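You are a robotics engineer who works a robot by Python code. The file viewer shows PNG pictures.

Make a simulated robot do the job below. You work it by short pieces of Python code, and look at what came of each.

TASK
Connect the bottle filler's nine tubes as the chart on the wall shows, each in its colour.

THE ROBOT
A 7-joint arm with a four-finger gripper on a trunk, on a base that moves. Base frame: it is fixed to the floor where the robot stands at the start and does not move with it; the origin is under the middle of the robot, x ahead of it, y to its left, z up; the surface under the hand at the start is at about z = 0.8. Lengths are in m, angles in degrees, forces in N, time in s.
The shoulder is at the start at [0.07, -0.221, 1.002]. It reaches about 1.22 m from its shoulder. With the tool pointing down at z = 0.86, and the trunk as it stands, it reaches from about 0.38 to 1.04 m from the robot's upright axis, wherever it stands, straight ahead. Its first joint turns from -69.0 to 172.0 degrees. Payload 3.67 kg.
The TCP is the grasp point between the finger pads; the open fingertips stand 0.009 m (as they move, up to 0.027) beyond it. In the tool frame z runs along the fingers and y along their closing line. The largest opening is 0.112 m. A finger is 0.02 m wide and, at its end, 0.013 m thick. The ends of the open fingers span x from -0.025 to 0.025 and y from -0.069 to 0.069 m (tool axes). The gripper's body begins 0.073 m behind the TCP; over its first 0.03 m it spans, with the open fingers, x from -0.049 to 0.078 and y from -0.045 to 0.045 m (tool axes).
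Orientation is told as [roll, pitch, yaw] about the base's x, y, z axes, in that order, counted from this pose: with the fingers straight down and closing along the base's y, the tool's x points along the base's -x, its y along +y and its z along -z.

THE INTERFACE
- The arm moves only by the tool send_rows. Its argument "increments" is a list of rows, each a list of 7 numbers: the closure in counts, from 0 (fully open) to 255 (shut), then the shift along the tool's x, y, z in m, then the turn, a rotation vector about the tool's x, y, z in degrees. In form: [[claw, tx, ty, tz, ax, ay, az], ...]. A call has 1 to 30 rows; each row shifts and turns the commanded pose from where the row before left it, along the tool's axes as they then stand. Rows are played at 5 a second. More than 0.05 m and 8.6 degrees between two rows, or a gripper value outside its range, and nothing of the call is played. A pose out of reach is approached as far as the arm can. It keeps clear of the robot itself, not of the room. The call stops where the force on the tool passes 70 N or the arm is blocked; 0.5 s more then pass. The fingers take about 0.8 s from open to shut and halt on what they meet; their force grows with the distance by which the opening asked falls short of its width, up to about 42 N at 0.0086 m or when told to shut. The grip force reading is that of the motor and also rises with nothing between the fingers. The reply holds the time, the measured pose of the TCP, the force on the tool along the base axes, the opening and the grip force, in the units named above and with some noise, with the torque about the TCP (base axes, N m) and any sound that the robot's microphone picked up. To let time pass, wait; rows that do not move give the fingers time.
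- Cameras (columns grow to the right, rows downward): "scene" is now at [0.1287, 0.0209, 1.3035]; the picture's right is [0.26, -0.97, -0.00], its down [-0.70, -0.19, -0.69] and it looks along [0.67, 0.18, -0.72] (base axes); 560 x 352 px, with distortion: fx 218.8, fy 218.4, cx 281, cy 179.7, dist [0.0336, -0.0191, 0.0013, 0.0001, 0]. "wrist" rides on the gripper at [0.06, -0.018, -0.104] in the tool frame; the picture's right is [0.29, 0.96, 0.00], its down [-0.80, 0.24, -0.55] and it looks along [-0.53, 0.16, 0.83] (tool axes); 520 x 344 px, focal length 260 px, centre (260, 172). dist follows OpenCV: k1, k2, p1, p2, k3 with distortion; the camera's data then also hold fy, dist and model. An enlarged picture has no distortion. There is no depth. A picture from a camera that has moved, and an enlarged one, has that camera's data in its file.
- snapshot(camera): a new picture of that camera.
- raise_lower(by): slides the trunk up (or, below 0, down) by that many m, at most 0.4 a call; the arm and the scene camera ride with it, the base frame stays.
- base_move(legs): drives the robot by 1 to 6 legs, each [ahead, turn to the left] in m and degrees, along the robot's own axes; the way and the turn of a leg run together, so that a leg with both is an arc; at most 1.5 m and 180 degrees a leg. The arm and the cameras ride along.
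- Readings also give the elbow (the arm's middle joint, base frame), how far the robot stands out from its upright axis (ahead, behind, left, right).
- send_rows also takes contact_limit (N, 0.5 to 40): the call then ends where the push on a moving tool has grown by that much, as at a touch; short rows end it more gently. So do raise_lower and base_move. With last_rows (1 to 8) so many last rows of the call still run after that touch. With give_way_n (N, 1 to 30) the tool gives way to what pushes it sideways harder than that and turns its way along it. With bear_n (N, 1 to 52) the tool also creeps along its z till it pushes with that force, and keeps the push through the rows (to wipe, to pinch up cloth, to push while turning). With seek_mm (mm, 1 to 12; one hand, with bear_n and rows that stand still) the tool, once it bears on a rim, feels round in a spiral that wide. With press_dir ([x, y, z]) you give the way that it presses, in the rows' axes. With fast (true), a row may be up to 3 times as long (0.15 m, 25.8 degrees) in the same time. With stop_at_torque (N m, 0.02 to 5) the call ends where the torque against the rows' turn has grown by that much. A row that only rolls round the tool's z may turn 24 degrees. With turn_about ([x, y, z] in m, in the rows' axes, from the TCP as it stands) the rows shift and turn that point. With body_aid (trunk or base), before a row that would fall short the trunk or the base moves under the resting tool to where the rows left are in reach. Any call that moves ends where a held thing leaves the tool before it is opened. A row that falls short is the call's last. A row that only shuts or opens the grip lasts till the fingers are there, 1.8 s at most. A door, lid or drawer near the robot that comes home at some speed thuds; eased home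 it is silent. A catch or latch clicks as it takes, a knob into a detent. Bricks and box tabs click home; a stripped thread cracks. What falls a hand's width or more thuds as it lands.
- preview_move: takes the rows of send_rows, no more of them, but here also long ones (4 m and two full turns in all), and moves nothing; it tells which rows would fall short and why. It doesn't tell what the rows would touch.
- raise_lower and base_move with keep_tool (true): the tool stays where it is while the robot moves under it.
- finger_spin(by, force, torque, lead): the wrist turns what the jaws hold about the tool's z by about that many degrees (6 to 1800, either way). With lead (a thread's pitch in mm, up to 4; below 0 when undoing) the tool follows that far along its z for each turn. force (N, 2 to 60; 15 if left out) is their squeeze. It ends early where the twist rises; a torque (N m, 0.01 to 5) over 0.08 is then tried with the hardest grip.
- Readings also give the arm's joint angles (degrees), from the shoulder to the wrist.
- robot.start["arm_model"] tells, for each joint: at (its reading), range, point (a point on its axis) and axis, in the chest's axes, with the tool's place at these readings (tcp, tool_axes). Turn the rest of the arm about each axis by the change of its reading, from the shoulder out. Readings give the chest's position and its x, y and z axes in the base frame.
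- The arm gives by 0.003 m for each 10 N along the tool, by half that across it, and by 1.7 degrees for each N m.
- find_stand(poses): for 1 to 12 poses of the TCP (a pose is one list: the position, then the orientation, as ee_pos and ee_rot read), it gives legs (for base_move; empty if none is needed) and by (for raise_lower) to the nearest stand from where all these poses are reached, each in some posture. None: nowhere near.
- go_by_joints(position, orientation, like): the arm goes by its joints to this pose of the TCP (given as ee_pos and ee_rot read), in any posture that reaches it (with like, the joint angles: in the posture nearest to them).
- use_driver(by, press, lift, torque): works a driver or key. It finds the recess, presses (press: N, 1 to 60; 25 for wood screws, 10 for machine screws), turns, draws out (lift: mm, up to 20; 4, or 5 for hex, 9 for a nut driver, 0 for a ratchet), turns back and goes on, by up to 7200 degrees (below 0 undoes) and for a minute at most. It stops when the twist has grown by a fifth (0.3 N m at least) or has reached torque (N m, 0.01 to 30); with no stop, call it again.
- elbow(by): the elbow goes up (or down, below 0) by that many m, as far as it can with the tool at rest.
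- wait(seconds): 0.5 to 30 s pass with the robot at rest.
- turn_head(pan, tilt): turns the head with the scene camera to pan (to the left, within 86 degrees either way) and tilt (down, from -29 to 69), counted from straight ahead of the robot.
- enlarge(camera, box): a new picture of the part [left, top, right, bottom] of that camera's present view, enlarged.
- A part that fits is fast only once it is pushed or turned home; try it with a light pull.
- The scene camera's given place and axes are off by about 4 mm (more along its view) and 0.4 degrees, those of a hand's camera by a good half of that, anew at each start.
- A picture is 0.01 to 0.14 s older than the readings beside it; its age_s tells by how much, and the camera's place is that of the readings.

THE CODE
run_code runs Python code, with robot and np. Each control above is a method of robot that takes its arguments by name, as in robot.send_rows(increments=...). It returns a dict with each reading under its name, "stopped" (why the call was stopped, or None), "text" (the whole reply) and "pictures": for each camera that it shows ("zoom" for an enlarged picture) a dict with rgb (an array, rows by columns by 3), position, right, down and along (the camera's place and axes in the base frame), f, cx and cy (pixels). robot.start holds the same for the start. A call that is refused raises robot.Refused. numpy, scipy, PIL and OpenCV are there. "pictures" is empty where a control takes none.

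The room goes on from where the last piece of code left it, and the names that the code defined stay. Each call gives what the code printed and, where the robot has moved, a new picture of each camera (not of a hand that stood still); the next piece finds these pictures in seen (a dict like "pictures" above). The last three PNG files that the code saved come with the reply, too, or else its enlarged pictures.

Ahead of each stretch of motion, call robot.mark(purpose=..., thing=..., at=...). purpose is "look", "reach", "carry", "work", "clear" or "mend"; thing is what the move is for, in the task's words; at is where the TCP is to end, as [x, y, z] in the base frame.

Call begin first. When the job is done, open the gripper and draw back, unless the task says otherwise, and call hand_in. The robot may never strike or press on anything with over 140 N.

Request:
begin()

```text
The code runs in /workdir/runs/start0.
clock: 0.0
ee_pos: [0.6352, 0.038, 1.2983]
ee_rot: [0.1, 0.1, -0.1]
contact_force: [-0.3, 0.1, 0.5]
ft_torque: [0.03, -0.02, -0.01]
width: 0.1121
finger_force: 0.1
joint angles: [168.0, -1.8, 28.3, 80.8, -4.1, -87.7, 28.3]
elbow: [0.2098, -0.1879, 1.5033]
trunk travel left (down, up): [-0.45, 0.39]
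robot x, y, heading: [0.0016, -0.0023, 0.1]
stands out: [0.688, 0.28, 0.3, 0.3]
chest position: [-0.001, 0.0, 1.0019]
chest axes: [[1.0, 0.0, -0.0001], [0.0, 1.0, 0.0002], [0.0001, -0.0002, 1.0]]
head pan, tilt: [15.0, 46.1]
at 0 s; pictures: scene, wrist
```

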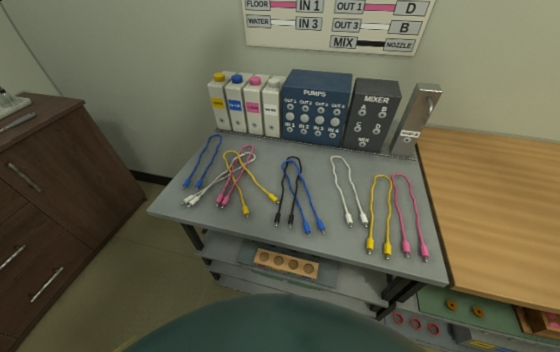

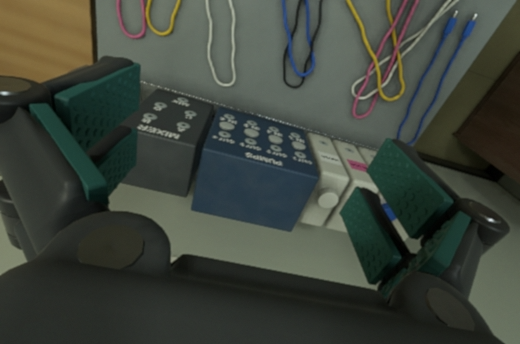

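```python
from PIL import Image
import cv2, json
print(robot.start.keys())
print(robot.start['arm_model'])
s=robot.start['pictures']['scene']
print({k:v for k,v in s.items() if k!='rgb'})
def save(p,n):
    Image.fromarray(p['rgb'].astype(np.uint8)).save(n)
z1=robot.enlarge(camera='scene',box=[195,55,455,175])['pictures']['zoom']
print({k:v for k,v in z1.items() if k!='rgb'}, z1['rgb'].shape)
z2=robot.enlarge(camera='scene',box=[165,120,455,280])['pictures']['zoom']
z3=robot.enlarge(camera='scene',box=[230,0,450,70])['pictures']['zoom']
```

```text
dict_keys(['stopped', 'text', 'clock', 'ee_pos', 'ee_rot', 'contact_force', 'ft_torque', 'width', 'finger_force', 'joint angles', 'elbow', 'trunk travel left (down, up)', 'robot x, y, heading', 'stands out', 'chest position', 'chest axes', 'head pan, tilt', 'pictures', 'arm_model'])
{'at': [167.95, -1.82, 28.32, 80.83, -4.11, -87.69, 28.26], 'range': [[-66.0, 170.0], [-23.0, 147.0], [-147.0, 147.0], [2.0, 144.0], [-164.0, 164.0], [-115.0, 115.0], [-172.0, 172.0]], 'point': [[0.0699, -0.136, 0.0001], [0.0699, -0.2213, 0.0001], [0.1024, -0.2163, 0.1526], [0.2097, -0.1874, 0.5012], [0.3474, -0.1163, 0.5314], [0.6346, 0.0382, 0.5183], [0.6346, 0.0381, 0.4633]], 'axis': [[0.0, -1.0, 0.0002], [0.978, 0.0, -0.2086], [0.2085, 0.0319, 0.9775], [-0.4698, 0.8799, 0.0715], [0.88, 0.4732, -0.0402], [0.4736, -0.8808, 0.0002], [0.0002, -0.0001, -1.0]], 'slides': [False, False, False, False, False, False, False], 'tcp': [0.6347, 0.0381, 0.2968], 'tool_axes': [[-1.0, -0.0001, -0.0002], [-0.0001, 1.0, -0.0001], [0.0002, -0.0001, -1.0]]}
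{'position': array([0.1287, 0.0209, 1.3035]), 'right': array([ 2.588e-01, -9.659e-01, -2.000e-04]), 'down': array([-0.6956, -0.1862, -0.6939]), 'along': array([ 0.6702,  0.1797, -0.7201]), 'f': 218.8, 'cx': 281.0, 'cy': 179.7, 'fy': 218.4, 'dist': array([ 0.0336, -0.0191,  0.0013,  0.0001,  0.    ]), 'model': 'radial', 'age_s': 0.021}
{'position': array([0.1287, 0.0209, 1.3035]), 'right': array([ 2.588e-01, -9.659e-01, -2.000e-04]), 'down': array([-0.6956, -0.1862, -0.6939]), 'along': array([ 0.6702,  0.1797, -0.7201]), 'f': 476.3, 'cx': 186.2, 'cy': 315.0, 'age_s': 0.021} (350, 560, 3)
at 0 s; pictures: 002_zoom.png, 003_zoom.png, 004_zoom.png
```

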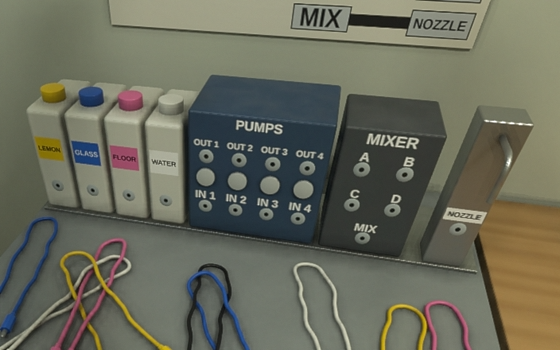

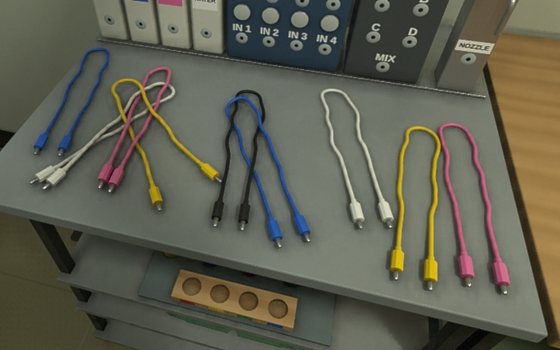

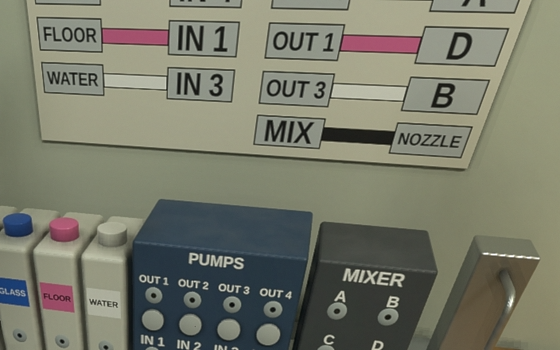

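```python
P0=dict(s0=s,z1=z1,z2=z2)
zs={}
# more close pictures from this head pose first
for nm,b in dict(a=[195,65,288,145],b=[275,70,368,150],c=[345,75,445,165],d=[170,160,263,220],e=[235,185,335,245],f=[335,200,440,270]).items():
    zs[nm]=robot.enlarge(camera='scene',box=b)['pictures']['zoom']
robot.mark(purpose='look',thing='chart on the wall',at=[0.635,0.038,1.298])
r=robot.turn_head(pan=0,tilt=25)
print(r['text'])
s1=robot.snapshot(camera='scene')['pictures']['scene']
save(s1,'s1.png')
```

```text
clock: 1.2
ee_pos: [0.6352, 0.038, 1.2983]
ee_rot: [0.1, 0.1, -0.1]
contact_force: [0.4, -0.7, -0.8]
ft_torque: [-0.03, 0.0, -0.03]
width: 0.1121
finger_force: 0.0
joint angles: [168.0, -1.8, 28.3, 80.8, -4.1, -87.7, 28.3]
elbow: [0.2098, -0.1879, 1.5033]
trunk travel left (down, up): [-0.45, 0.39]
robot x, y, heading: [0.0016, -0.0023, 0.1]
stands out: [0.688, 0.28, 0.3, 0.3]
chest position: [-0.001, 0.0, 1.0019]
chest axes: [[1.0, 0.0, -0.0001], [0.0, 1.0, 0.0002], [0.0001, -0.0002, 1.0]]
head pan, tilt: [-0.1, 25.0]
at 1 s; pictures: scene, wrist, s1.png
```

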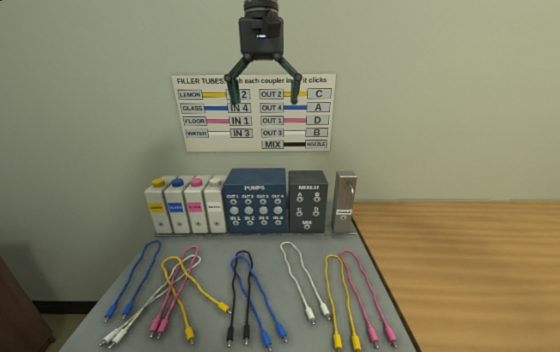

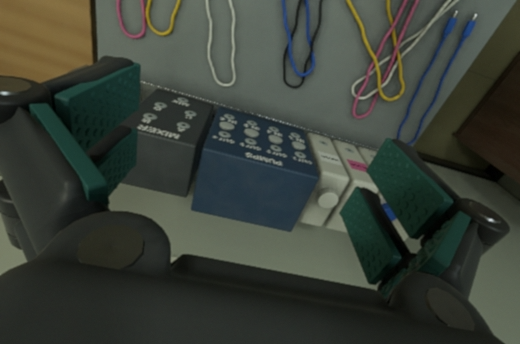

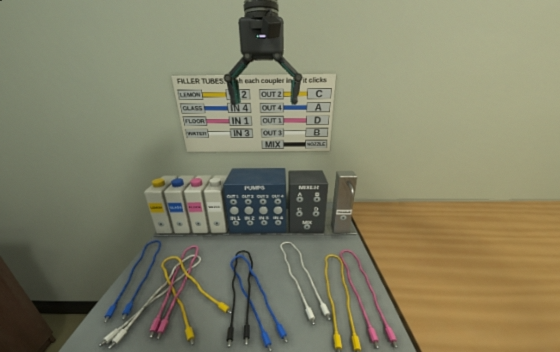

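```python
print({k:v for k,v in s1.items() if k!='rgb'})
y1=robot.enlarge(camera='scene',box=[165,65,345,165])['pictures']['zoom']
y2=robot.enlarge(camera='scene',box=[140,165,260,240])['pictures']['zoom']
y3=robot.enlarge(camera='scene',box=[245,165,365,240])['pictures']['zoom']
```

```text
{'position': array([ 1.434e-01, -3.000e-04,  1.336e+00]), 'right': array([-1.1e-03, -1.0e+00, -2.0e-04]), 'down': array([-4.223e-01,  6.000e-04, -9.064e-01]), 'along': array([ 9.064e-01, -9.000e-04, -4.223e-01]), 'f': 218.8, 'cx': 281.0, 'cy': 179.7, 'fy': 218.4, 'dist': array([ 0.0336, -0.0191,  0.0013,  0.0001,  0.    ]), 'model': 'radial', 'age_s': 0.043}
at 1 s; pictures: 014_zoom.png, 015_zoom.png, 016_zoom.png
```

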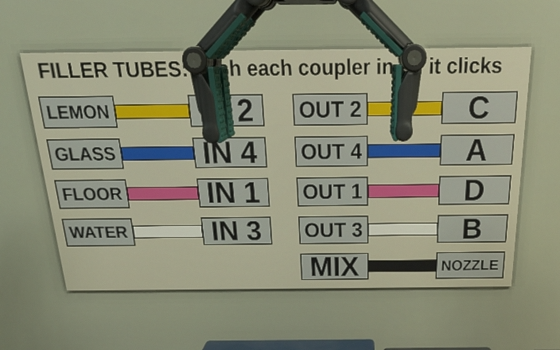

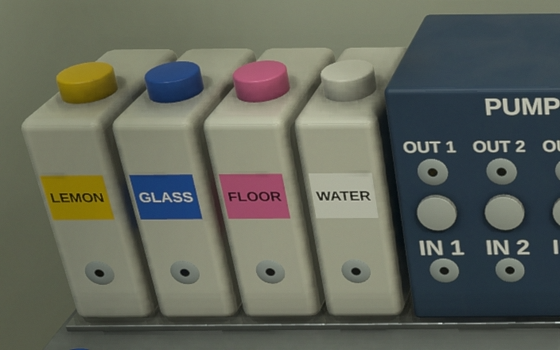

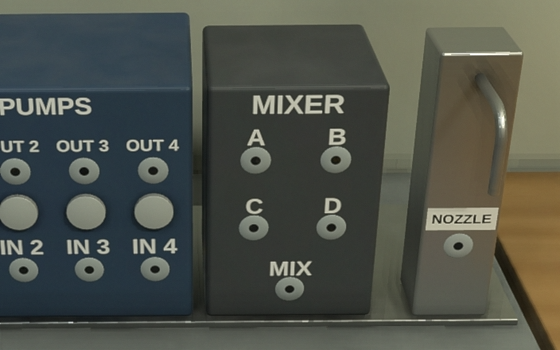

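```python
for k in 'def':
    Image.fromarray(zs[k]['rgb']).resize((1120,int(zs[k]['rgb'].shape[0]*2)),Image.LANCZOS).save(f'zs_{k}.png')
    print(k,zs[k]['rgb'].shape, zs[k]['f'],zs[k]['cx'],zs[k]['cy'])
```

```text
d (350, 560, 3) 1275.5 653.5 114.9
e (350, 560, 3) 1227.3 257.6 -22.7
f (350, 560, 3) 1097.6 -248.1 -99.9
at 1 s; pictures: zs_d.png, zs_e.png, zs_f.png
```

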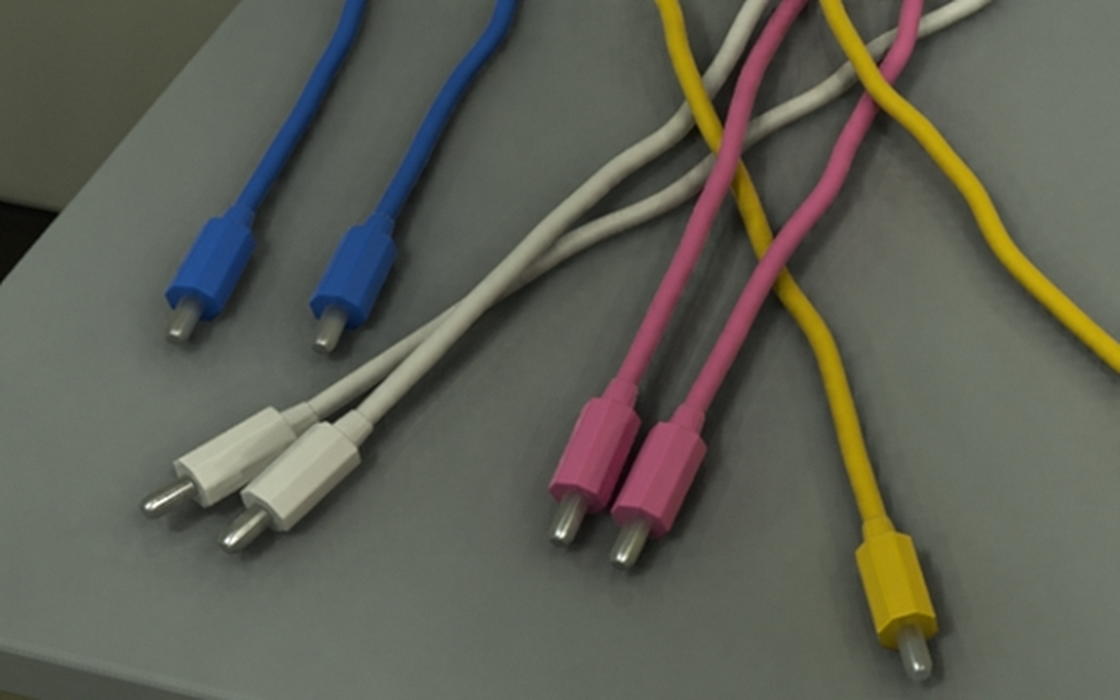

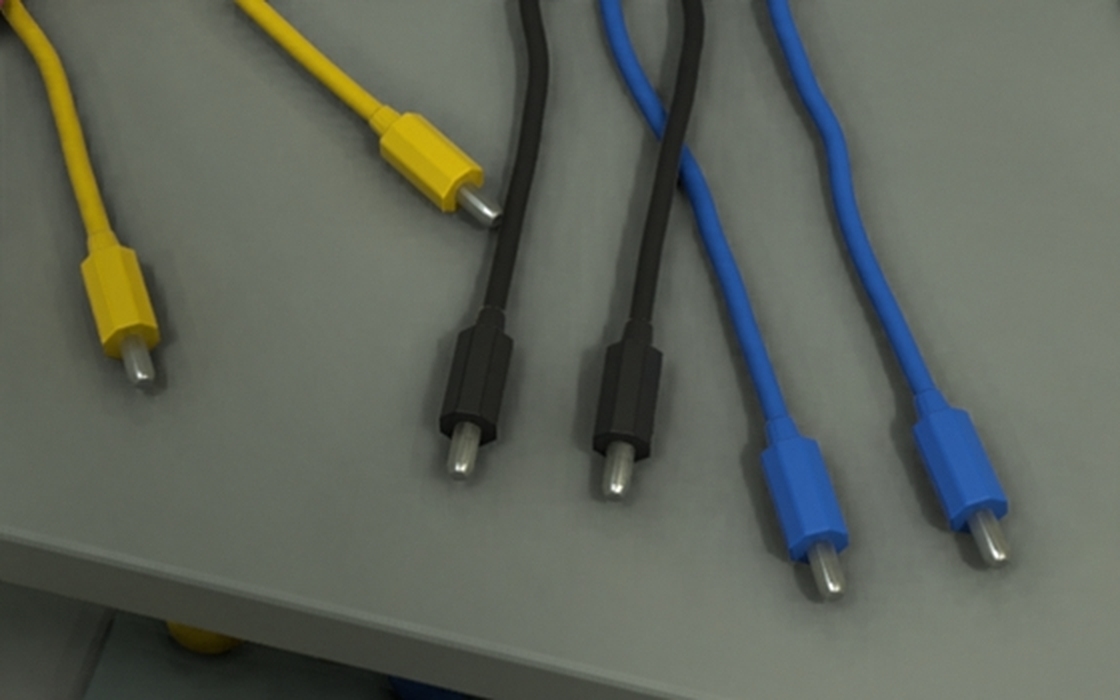

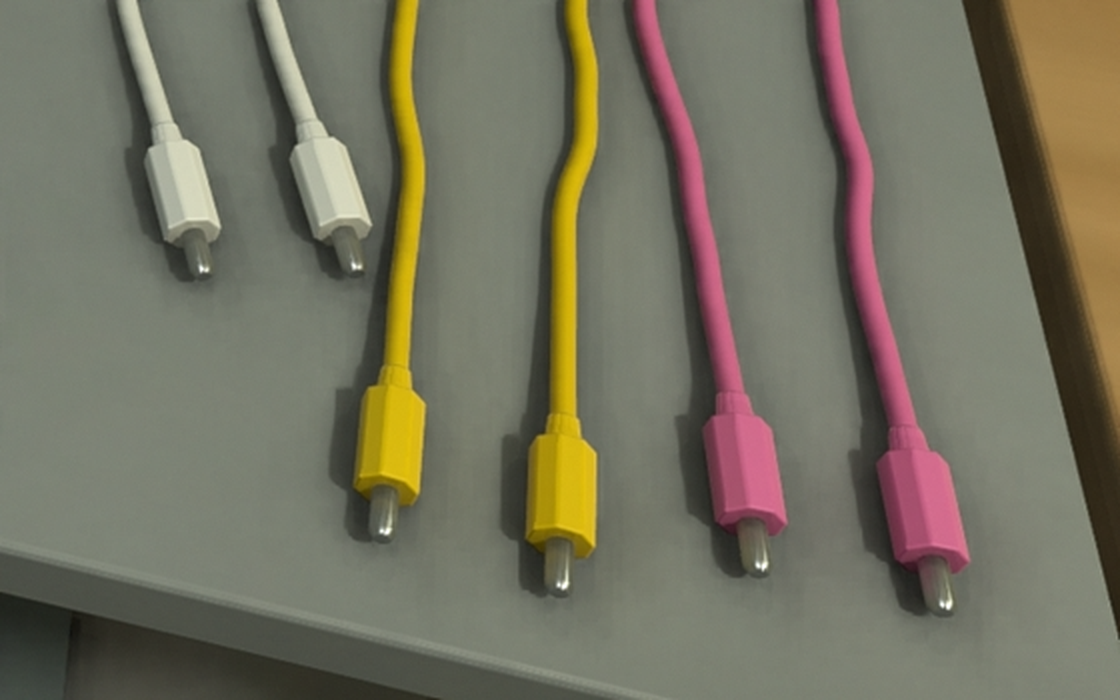

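```python
g1=robot.enlarge(camera='scene',box=[205,0,335,115])['pictures']['zoom']
w0=robot.snapshot(camera='wrist')['pictures']['wrist']
print({k:v for k,v in w0.items() if k!='rgb'})
w1=robot.enlarge(camera='wrist',box=[135,80,265,166])['pictures']['zoom']
w2=robot.enlarge(camera='wrist',box=[255,100,385,186])['pictures']['zoom']
def big(p,n,k=2):
    a=p['rgb'] if isinstance(p,dict) else p
    Image.fromarray(a.astype(np.uint8)).resize((int(a.shape[1]*k),int(a.shape[0]*k)),Image.LANCZOS).save(n)
big(g1,'g1.png');big(w1,'w1.png');big(w2,'w2.png')
```

```text
{'position': array([0.5752, 0.0193, 1.4005]), 'right': array([-0.2886,  0.9575,  0.    ]), 'down': array([0.7973, 0.2403, 0.5537]), 'along': array([ 0.5301,  0.1597, -0.8328]), 'f': 260.1, 'cx': 260.0, 'cy': 172.0, 'age_s': 0.046}
at 1 s; pictures: g1.png, w1.png, w2.png
```

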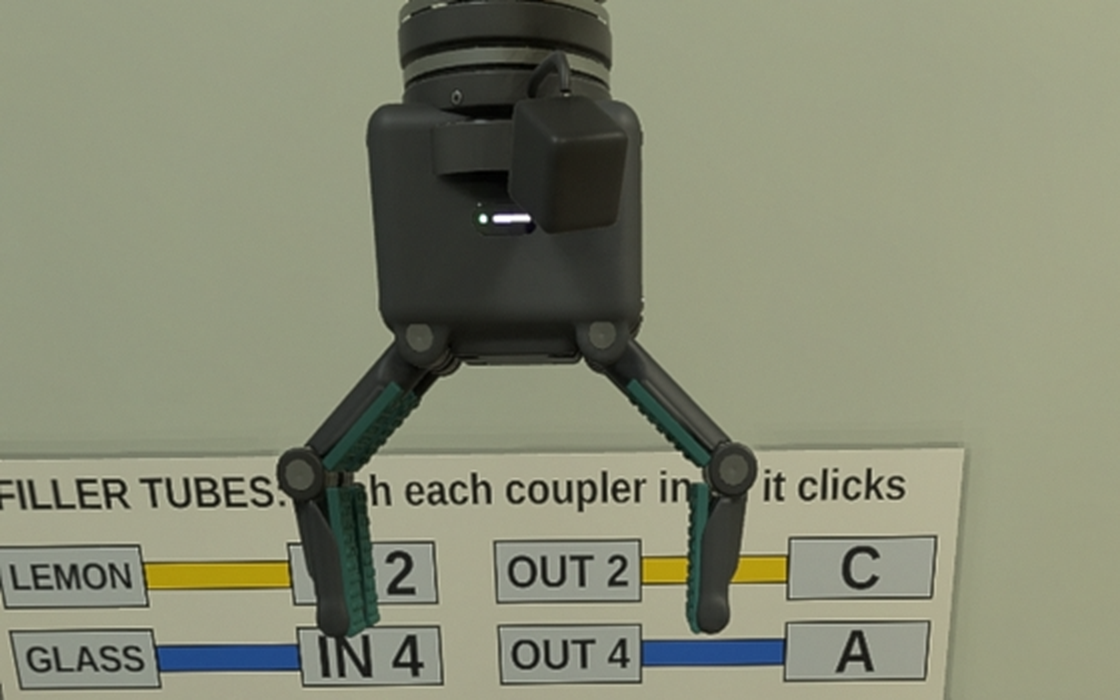

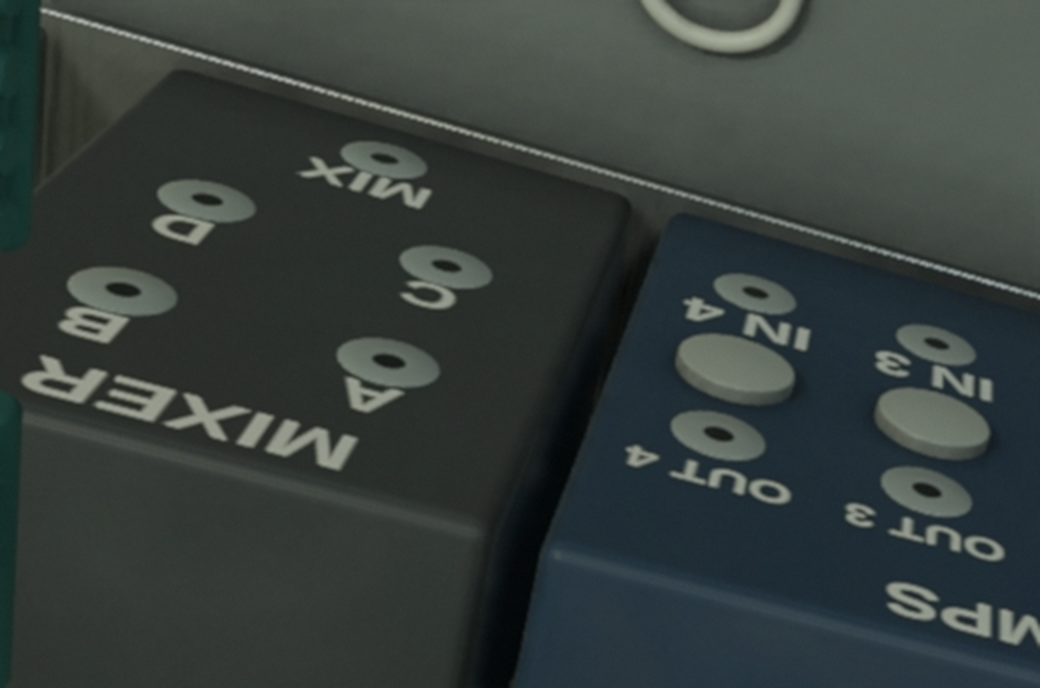

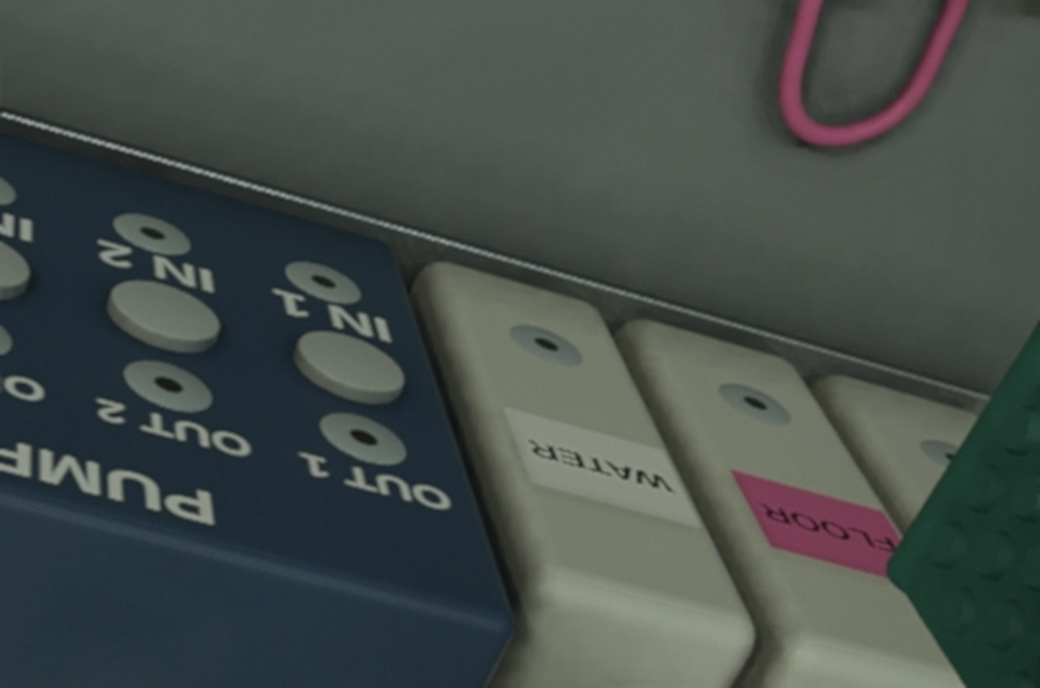

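```python
from scipy.spatial.transform import Rotation as Rot
from scipy.optimize import least_squares
np.set_printoptions(precision=4,suppress=True,linewidth=160)
def camR(p):
    M=np.stack([p['right'],p['down'],p['along']],1)
    U,_,Vt=np.linalg.svd(M); return U@Vt
def ray(p,u,v):
    if 'dist' in p and p.get('dist') is not None:
        K=np.array([[p['f'],0,p['cx']],[0,p.get('fy',p['f']),p['cy']],[0,0,1]])
        x,y=cv2.undistortPoints(np.array([[[u,v]]],float),K,np.array(p['dist']))[0,0]
    else:
        x,y=(u-p['cx'])/p['f'],(v-p['cy'])/p['f']
    d=camR(p)@np.array([x,y,1.]); return np.array(p['position']),d/np.linalg.norm(d)
def proj(p,X):
    X=np.atleast_2d(X); c=(X-p['position'])@camR(p)
    x,y=c[:,0]/c[:,2],c[:,1]/c[:,2]
    if 'dist' in p and p.get('dist') is not None:
        k1,k2,p1,p2,k3=p['dist']; r2=x*x+y*y; k=1+k1*r2+k2*r2*r2+k3*r2**3
        x,y=x*k+2*p1*x*y+p2*(r2+2*x*x), y*k+p1*(r2+2*y*y)+2*p2*x*y
    return np.stack([x*p['f']+p['cx'],y*p.get('fy',p['f'])+p['cy']],1)
def onplane(p,u,v,ax,val):
    o,d=ray(p,u,v); return o+d*(val-o[ax])/d[ax]
def tri(rs):
    A=np.zeros((3,3));b=np.zeros(3)
    for o,d in rs:
        M=np.eye(3)-np.outer(d,d);A+=M;b+=M@o
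    X=np.linalg.solve(A,b)
    return X,[np.linalg.norm(np.cross(X-o,d)) for o,d in rs]
def darkc(p,u,v,r=7):
    g=p['rgb'].astype(float).mean(2); u0,v0=int(round(u)),int(round(v))
    w=g[v0-r:v0+r+1,u0-r:u0+r+1]
    lo=w[r-3:r+4,r-3:r+4].min(); hi=np.percentile(w,70)
    m=(w<lo+0.6*(hi-lo)).astype(np.uint8)
    n,lab=cv2.connectedComponents(m)
    iy,ix=np.unravel_index(np.argmin(w[r-3:r+4,r-3:r+4]),(7,7))
    mm=lab==lab[iy+r-3,ix+r-3]
    wt=(hi-w)*mm; yy,xx=np.mgrid[-r:r+1,-r:r+1]
    return u0+(wt*xx).sum()/wt.sum(), v0+(wt*yy).sum()/wt.sum()
obs={'LEMON':[(y2,99,272)],'GLASS':[(y2,184,272)],'FLOOR':[(y2,270,272),(w2,377,201)],'WATER':[(y2,356,271),(w2,273,172)],
'IN1':[(y2,444,271),(w2,162,141)],'IN2':[(y2,510,270),(w2,76,117)],'OUT1':[(y2,432,172),(w2,182,219)],'OUT2':[(y2,501,171),(w2,84,192)],
'IN3':[(y3,89,269),(w1,468,172)],'IN4':[(y3,155,268),(w1,377,146)],'OUT3':[(y3,84,171),(w1,463,245)],'OUT4':[(y3,153,170),(w1,359,217)],
'A':[(y3,255,160),(w1,194,180)],'B':[(y3,336,160),(w1,61,144)],'C':[(y3,253,227),(w1,223,133)],'D':[(y3,331,227),(w1,103,100)],'MIX':[(y3,290,288),(w1,192,79)],'NOZZLE':[(y3,458,245)]}
PT={}
for k,o in obs.items():
    obs[k]=[(p,)+darkc(p,u,v) for p,u,v in o]
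    if len(o)>1:
        X,e=tri([ray(*a) for a in obs[k]]); PT[k]=X; print(k,X,np.array(e))
xf=np.mean([v[0] for v in PT.values()])
for k in ['LEMON','GLASS','NOZZLE']:
    PT[k]=onplane(*obs[k][0],0,xf); print(k,PT[k])
# top view of table
def topview(p,z=0.805,x0=0.35,x1=0.9,y0=-0.4,y1=0.5,res=0.0008):
    xs=np.arange(x1,x0,-res); ys=np.arange(y1,y0,-res)
    X,Y=np.meshgrid(xs,ys,indexing='ij')
    uv=proj(p,np.stack([X.ravel(),Y.ravel(),np.full(X.size,z)],1)).astype(np.float32)
    im=cv2.remap(p['rgb'],uv[:,0].reshape(X.shape),uv[:,1].reshape(X.shape),cv2.INTER_CUBIC)
    return im
def grid(im,x0=0.35,x1=0.9,y0=-0.4,y1=0.5,res=0.0008,st=0.05):
    im=np.ascontiguousarray(im).copy(); ov=im.copy()
    for x in np.arange(np.ceil(x0/st)*st,x1,st):
        r=int(round((x1-x)/res)); cv2.line(ov,(0,r),(im.shape[1],r),(255,255,255),1); cv2.putText(im,f'{x:.2f}',(2,r-2),0,0.4,(255,255,0),1);cv2.putText(ov,f'{x:.2f}',(2,r-2),0,0.4,(255,255,0),1)
    for y in np.arange(np.ceil(y0/st)*st,y1,st):
        c=int(round((y1-y)/res)); cv2.line(ov,(c,0),(c,im.shape[0]),(255,255,255),1); cv2.putText(im,f'{y:.2f}',(c+2,12),0,0.4,(255,255,0),1);cv2.putText(ov,f'{y:.2f}',(c+2,12),0,0.4,(255,255,0),1)
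    return cv2.addWeighted(im,0.8,ov,0.2,0)
Image.fromarray(grid(topview(z2))).save('top.png')
Image.fromarray(grid(topview(w0))).save('topw.png')
```

```text
FLOOR [0.8    0.3037 0.8571] [0.0045 0.0045]
WATER [0.8001 0.2367 0.8571] [0.0042 0.0042]
IN1 [0.8003 0.1677 0.8571] [0.004 0.004]
IN2 [0.8003 0.1163 0.8571] [0.0038 0.0038]
OUT1 [0.8007 0.1683 0.9458] [0.0036 0.0036]
OUT2 [0.8007 0.1168 0.9458] [0.0034 0.0034]
IN3 [0.8003 0.0648 0.8572] [0.0036 0.0036]
IN4 [0.8003 0.0133 0.8573] [0.0034 0.0034]
OUT3 [0.8008 0.0654 0.9458] [0.0032 0.0032]
OUT4 [0.8008 0.0138 0.946 ] [0.0029 0.0029]
A [ 0.8008 -0.0625  0.9541] [0.0027 0.0027]
B [ 0.8007 -0.122   0.9545] [0.0025 0.0025]
C [ 0.8004 -0.0628  0.8951] [0.003 0.003]
D [ 0.8004 -0.1222  0.8952] [0.0028 0.0028]
MIX [ 0.8001 -0.0927  0.838 ] [0.0033 0.0033]
LEMON [0.8005 0.4333 0.854 ]
GLASS [0.8005 0.3666 0.8546]
NOZZLE [ 0.8005 -0.2241  0.879 ]
at 1 s; pictures: top.png, topw.png
```

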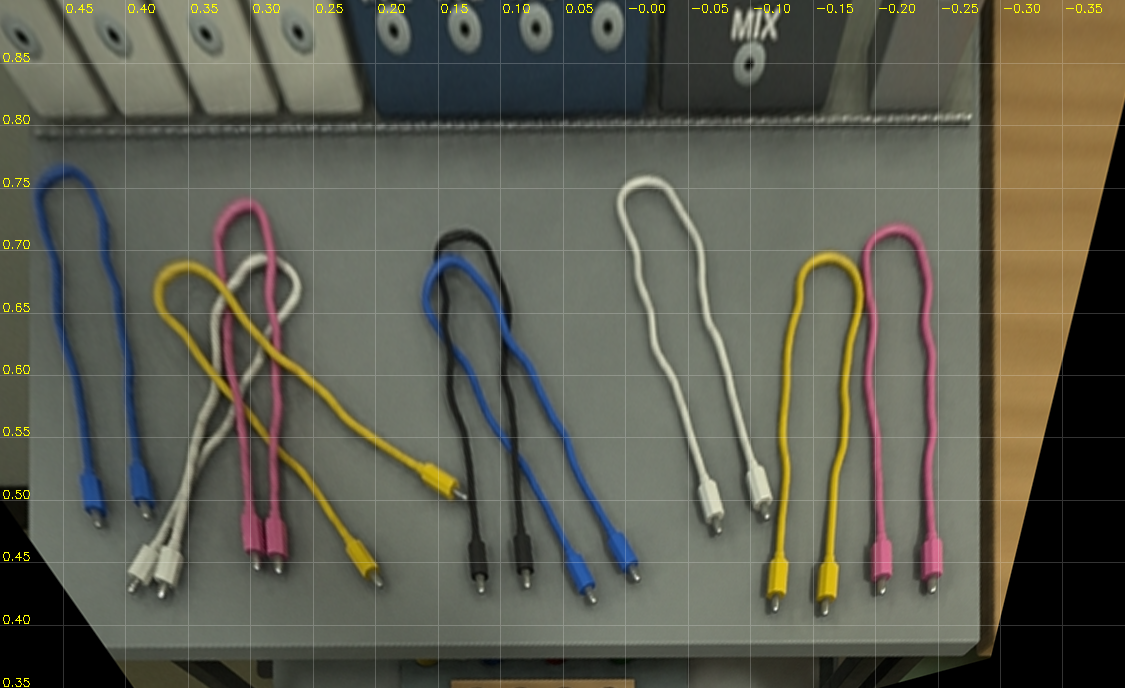

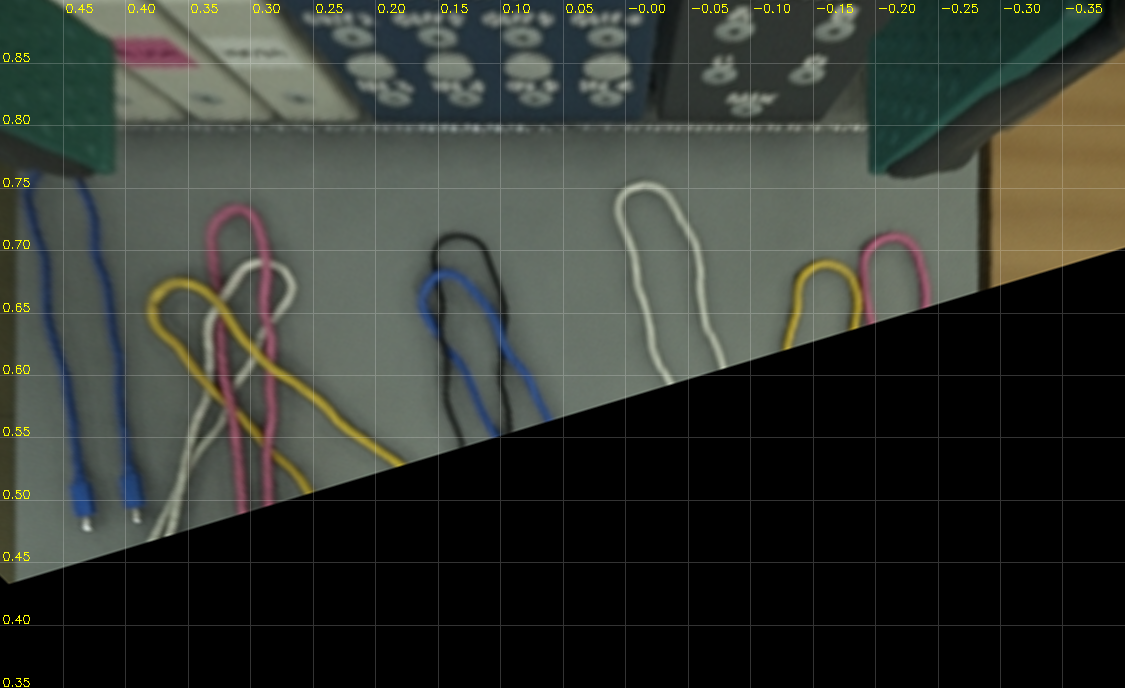

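```python
p=zs['f']
a=onplane(p,563/2,435/2,2,0.816);b=onplane(p,563/2,531/2,2,0.816);t=onplane(p,558/2,596/2,2,0.808);f0=onplane(p,560/2,545/2,2,0.808)
print(a,b,np.linalg.norm(a-b),t,f0,np.linalg.norm(t-f0))
print('pump top',onplane(y3,100,90,0,0.8),'mixer top',onplane(y3,300,88,0,0.8),'nozzle top',onplane(y3,480,54,0,0.8),'bottle top',onplane(y2,250,125,0,0.8))
print('pump bottom',onplane(y3,100,315,0,0.8))
# spout from two scene views
c=zs['c'];big(c,'c.png')
R0=np.array([[-1,0,0],[0,1,0],[0,0,-1.]])
def RPY(r,p,y): return Rot.from_euler('xyz',[r,p,y],degrees=True).as_matrix()@R0
def toRPY(R): return Rot.from_matrix(R@R0.T).as_euler('xyz',degrees=True)
last=r
def cur(): return np.array(last['ee_pos'],float),RPY(*last['ee_rot'])
def mkrows(poses,claws,start=None):
    p,R=start if start is not None else cur()
    rows=[]
    for (q,S),c in zip(poses,claws):
        rows.append([float(c)]+list(map(float,R.T@(q-p)))+list(map(float,Rot.from_matrix(R.T@S).as_rotvec(degrees=True))))
        p,R=q,S
    return rows
p0,_=cur()
poses=[(p0+(np.array([0.47,0.08,0.90])-p0)*t,RPY(0,-10*t,185*t)) for t in np.linspace(0,1,26)[1:]]
pv=robot.preview_move(increments=mkrows(poses,[190]*25)); print(pv)
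big(zs['a'],'a.png');big(zs['b'],'b.png')
```

```text
[ 0.4431 -0.1592  0.816 ] [ 0.4175 -0.1576  0.816 ] 0.02566960204366378 [ 0.4052 -0.1584  0.808 ] [ 0.4184 -0.1597  0.808 ] 0.013224710162810186
pump top [0.8    0.0481 1.0131] mixer top [ 0.8    -0.095   1.0146] nozzle top [ 0.8    -0.2203  1.0412] bottle top [0.8    0.2933 0.985 ]
pump bottom [0.8    0.0537 0.8131]
{'stopped': None, 'text': 'every row is in reach', 'every row is in reach': '', 'pictures': {}}
at 1 s; pictures: scene, wrist, c.png, a.png, b.png
```

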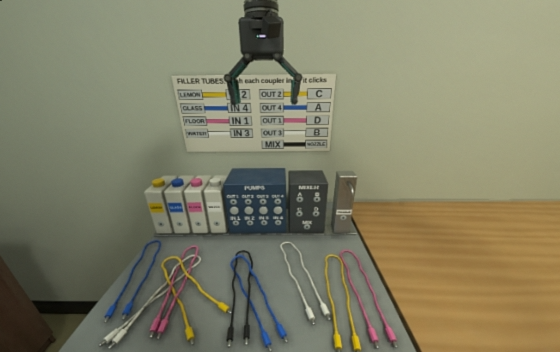

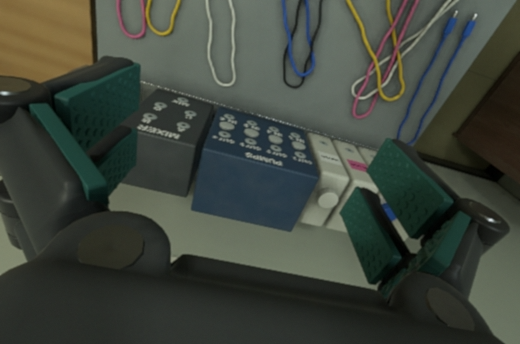

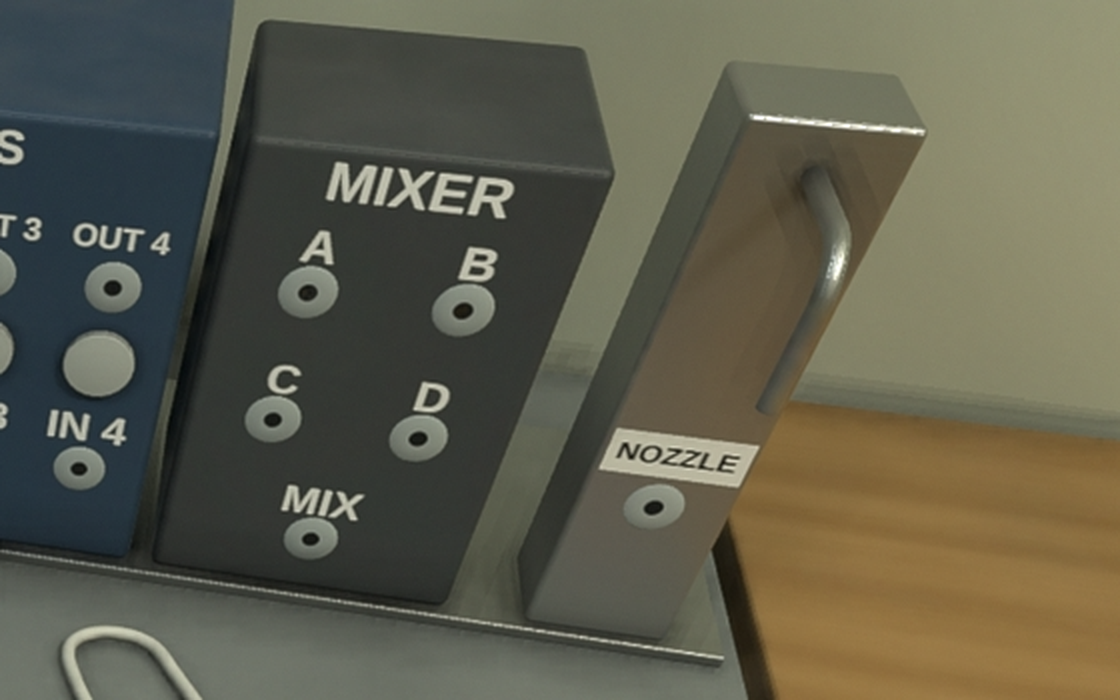

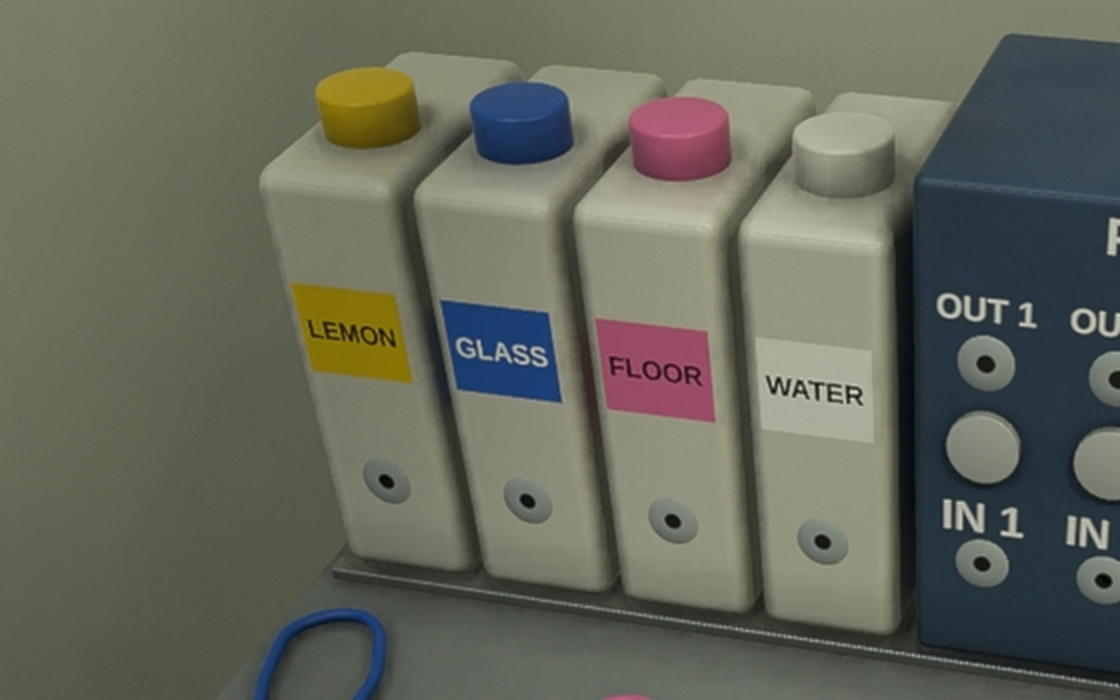

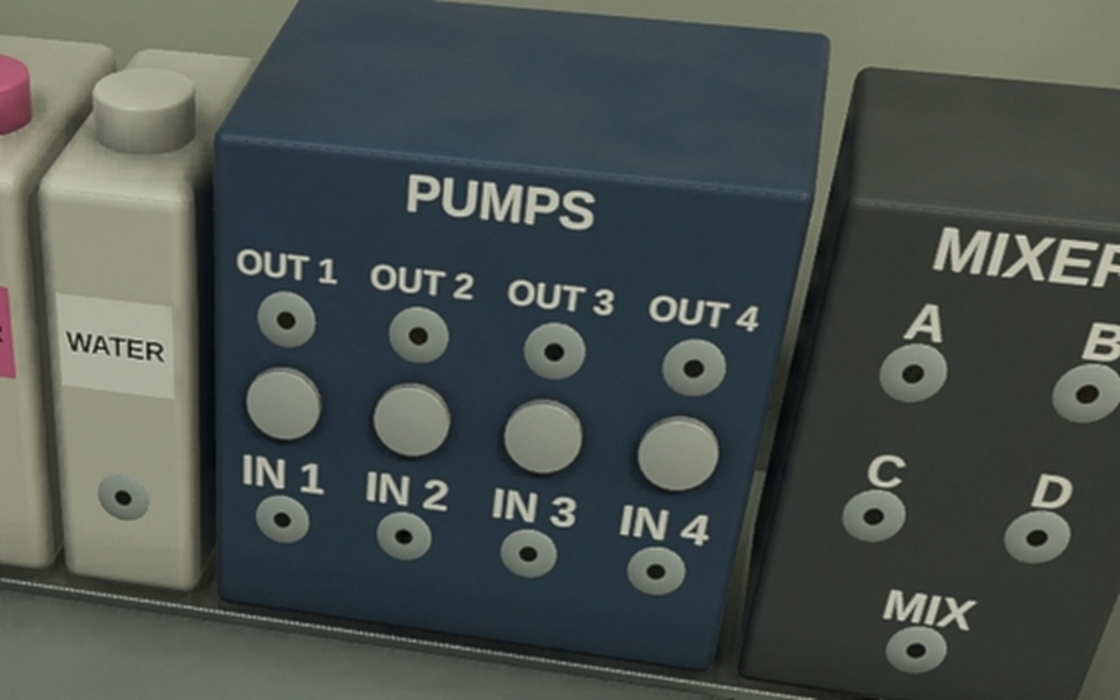

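```python
from scipy.interpolate import CubicSpline, PchipInterpolator
import pickle
YAW=[0.0]   # unwrapped yaw of the tool
CLAW=[0]
def cur6():
    p=np.array(last['ee_pos'],float); r,pi,y=last['ee_rot']
    y=y+360*np.round((YAW[0]-y)/360)
    return np.array([*p,r,pi,y])
def path(wps,vmax=0.035,wmax=8.2,nmin=3,ease=0.18,start=None):
    # wps: [x,y,z,roll,pitch,yaw]; smooth path, eased at both ends
    W=np.array([cur6() if start is None else start]+[list(w) for w in wps],float)
    d=np.array([max(np.linalg.norm(W[i+1,:3]-W[i,:3])/vmax,np.linalg.norm(W[i+1,3:]-W[i,3:])/wmax,1e-3) for i in range(len(W)-1)])
    u=np.r_[0,np.cumsum(d)]
    sp=PchipInterpolator(u,W,axis=0) if len(W)>2 else (lambda t: W[0]+np.outer(np.atleast_1d(t)/u[-1],W[1]-W[0]))
    uu=np.linspace(0,u[-1],600); Q=sp(uu)
    Rs=Rot.from_euler('xyz',Q[:,3:],degrees=True)
    c=np.maximum(np.linalg.norm(np.diff(Q[:,:3],axis=0),axis=1)/vmax,np.degrees((Rs[:-1].inv()*Rs[1:]).magnitude())/wmax)+1e-9
    S=np.r_[0,np.cumsum(c)]
    n=max(nmin,int(np.ceil(S[-1])))
    while True:
        w=np.ones(n)
        if n>=3: w[0]=0.55;w[-1]=0.4
        if n>=6: w[-2]=0.8
        if S[-1]/w.sum()<=1.0: break
        n+=1
    ss=np.cumsum(w)/w.sum()*S[-1]
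    return sp(np.interp(ss,S,uu))
def rows_of(Q,claw,start=None):
    if np.isscalar(claw): claw=[claw]*len(Q)
    st=None if start is None else (np.array(start[:3]),RPY(*start[3:]))
    return mkrows([(q[:3],RPY(*q[3:])) for q in Q],claw,st)
def brief(r):
    keys=['clock','ee_pos','ee_rot','contact_force','ft_torque','width','finger_force','joint angles']
    print('stopped:',r['stopped'],'|',' '.join(f"{k}={r[k]}" for k in keys if k in r))
    for l in r['text'].split('\n'):
        if not any(l.startswith(k) for k in keys+['elbow','trunk','robot x','stands','chest','head pan','at ']): print('  >',l)
def send(Q,claw,quiet=False,**kw):
    global last
    rows=rows_of(Q,claw)
    for i in range(0,len(rows),30):
        last=robot.send_rows(increments=rows[i:i+30],**kw)
        if last['stopped']: break
    k=len(Q)-1
    YAW[0]=Q[k][5]; CLAW[0]=rows[-1][0]
    if not quiet: brief(last)
    return last
def ramp(c0,c1,n,a=0.0,b=1.0):
    t=np.clip((np.arange(1,n+1)/n-a)/(b-a),0,1); return list(np.round(c0+(c1-c0)*t))
last=robot.turn_head(pan=8,tilt=41)
s2=robot.snapshot(camera='scene')['pictures']['scene']
s2z=[robot.enlarge(camera='scene',box=b)['pictures']['zoom'] for b in ([165,100,265,165],[250,100,350,165],[320,100,420,165])]
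robot.mark(purpose='reach',thing='black tube coupler',at=[0.455,0.08,0.83])
Q=path([[0.56,0.06,1.08,0,0,90]])
print(len(Q))
send(Q,ramp(0,185,len(Q)))
print(last['pictures'].keys())
```

```text
13
stopped: None | clock=5.5 ee_pos=[0.5591, 0.0583, 1.0794] ee_rot=[-0.2, 0.1, 90.1] contact_force=[0.6, -0.2, 0.3] ft_torque=[0.0, -0.01, 0.01] width=0.0306 finger_force=0.1 joint angles=[148.9, 18.3, 58.3, 109.3, -37.7, -72.0, -24.4]
  > joints allow a turn about the tool's z of: [220.0, -170.0]
dict_keys([])
at 5 s; pictures: scene, wrist, 025_zoom.png, 026_zoom.png, 027_zoom.png
```

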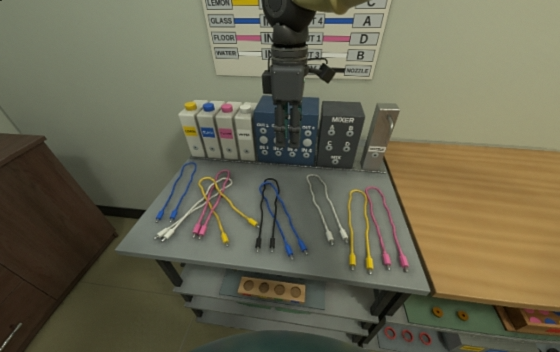

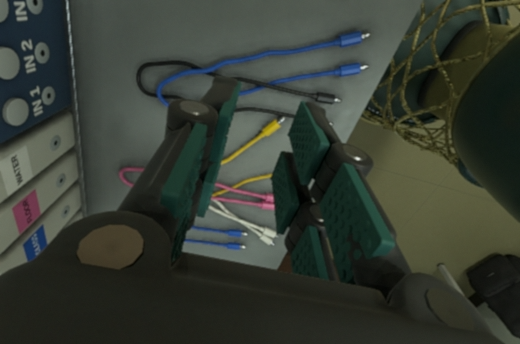

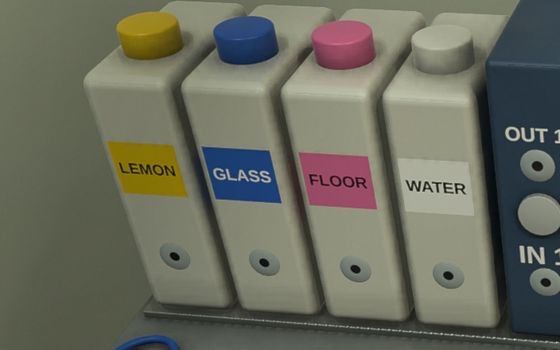

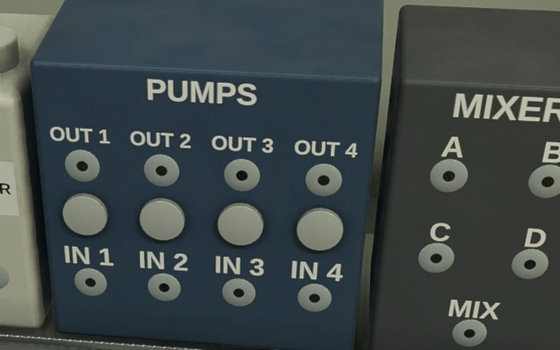

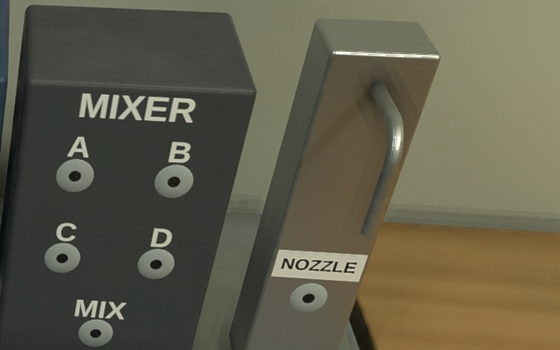

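```python
g2=robot.enlarge(camera='scene',box=[235,30,345,160])['pictures']['zoom']
g3=robot.enlarge(camera='scene',box=[245,95,335,155])['pictures']['zoom']
wA=robot.snapshot(camera='wrist')['pictures']['wrist']
wA1=robot.enlarge(camera='wrist',box=[290,20,390,120])['pictures']['zoom']
wA2=robot.enlarge(camera='wrist',box=[0,0,100,100])['pictures']['zoom']
wA3=robot.enlarge(camera='wrist',box=[0,90,100,230])['pictures']['zoom']
wA4=robot.enlarge(camera='wrist',box=[190,170,310,260])['pictures']['zoom']
pA,RA=cur()
print('cam in tool',RA.T@(wA['position']-pA), RA.T@camR(wA))
def draw(p,pts,col=(255,0,0),k=2,im=None):
    if im is None: im=cv2.resize(p['rgb'],None,fx=k,fy=k,interpolation=cv2.INTER_CUBIC)
    for u,v in proj(p,np.array(pts)):
        if abs(u)<1e4 and abs(v)<1e4: cv2.drawMarker(im,(int(round((u+.5)*k-.5)),int(round((v+.5)*k-.5))),col,cv2.MARKER_CROSS,9,1)
    return im
pts=[pA+RA@np.array([x,y,z]) for x,y,z in [(0,0.015,0),(-0.025,0.02,0.027),(0.025,0.02,0.027),(-0.049,0,-0.073),(-0.049,0,-0.103),(0.078,0,-0.103)]]
Image.fromarray(draw(g2,pts,k=3)).save('g2.png')
Image.fromarray(draw(g3,pts)).save('g3.png')
big(wA1,'wA1.png',2.5)
```

```text
cam in tool [ 0.0596 -0.0179 -0.1032] [[ 0.2886 -0.7972 -0.5302]
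 [ 0.9575  0.2393  0.1612]
 [-0.0016 -0.5542  0.8324]]
at 5 s; pictures: g2.png, g3.png, wA1.png
```

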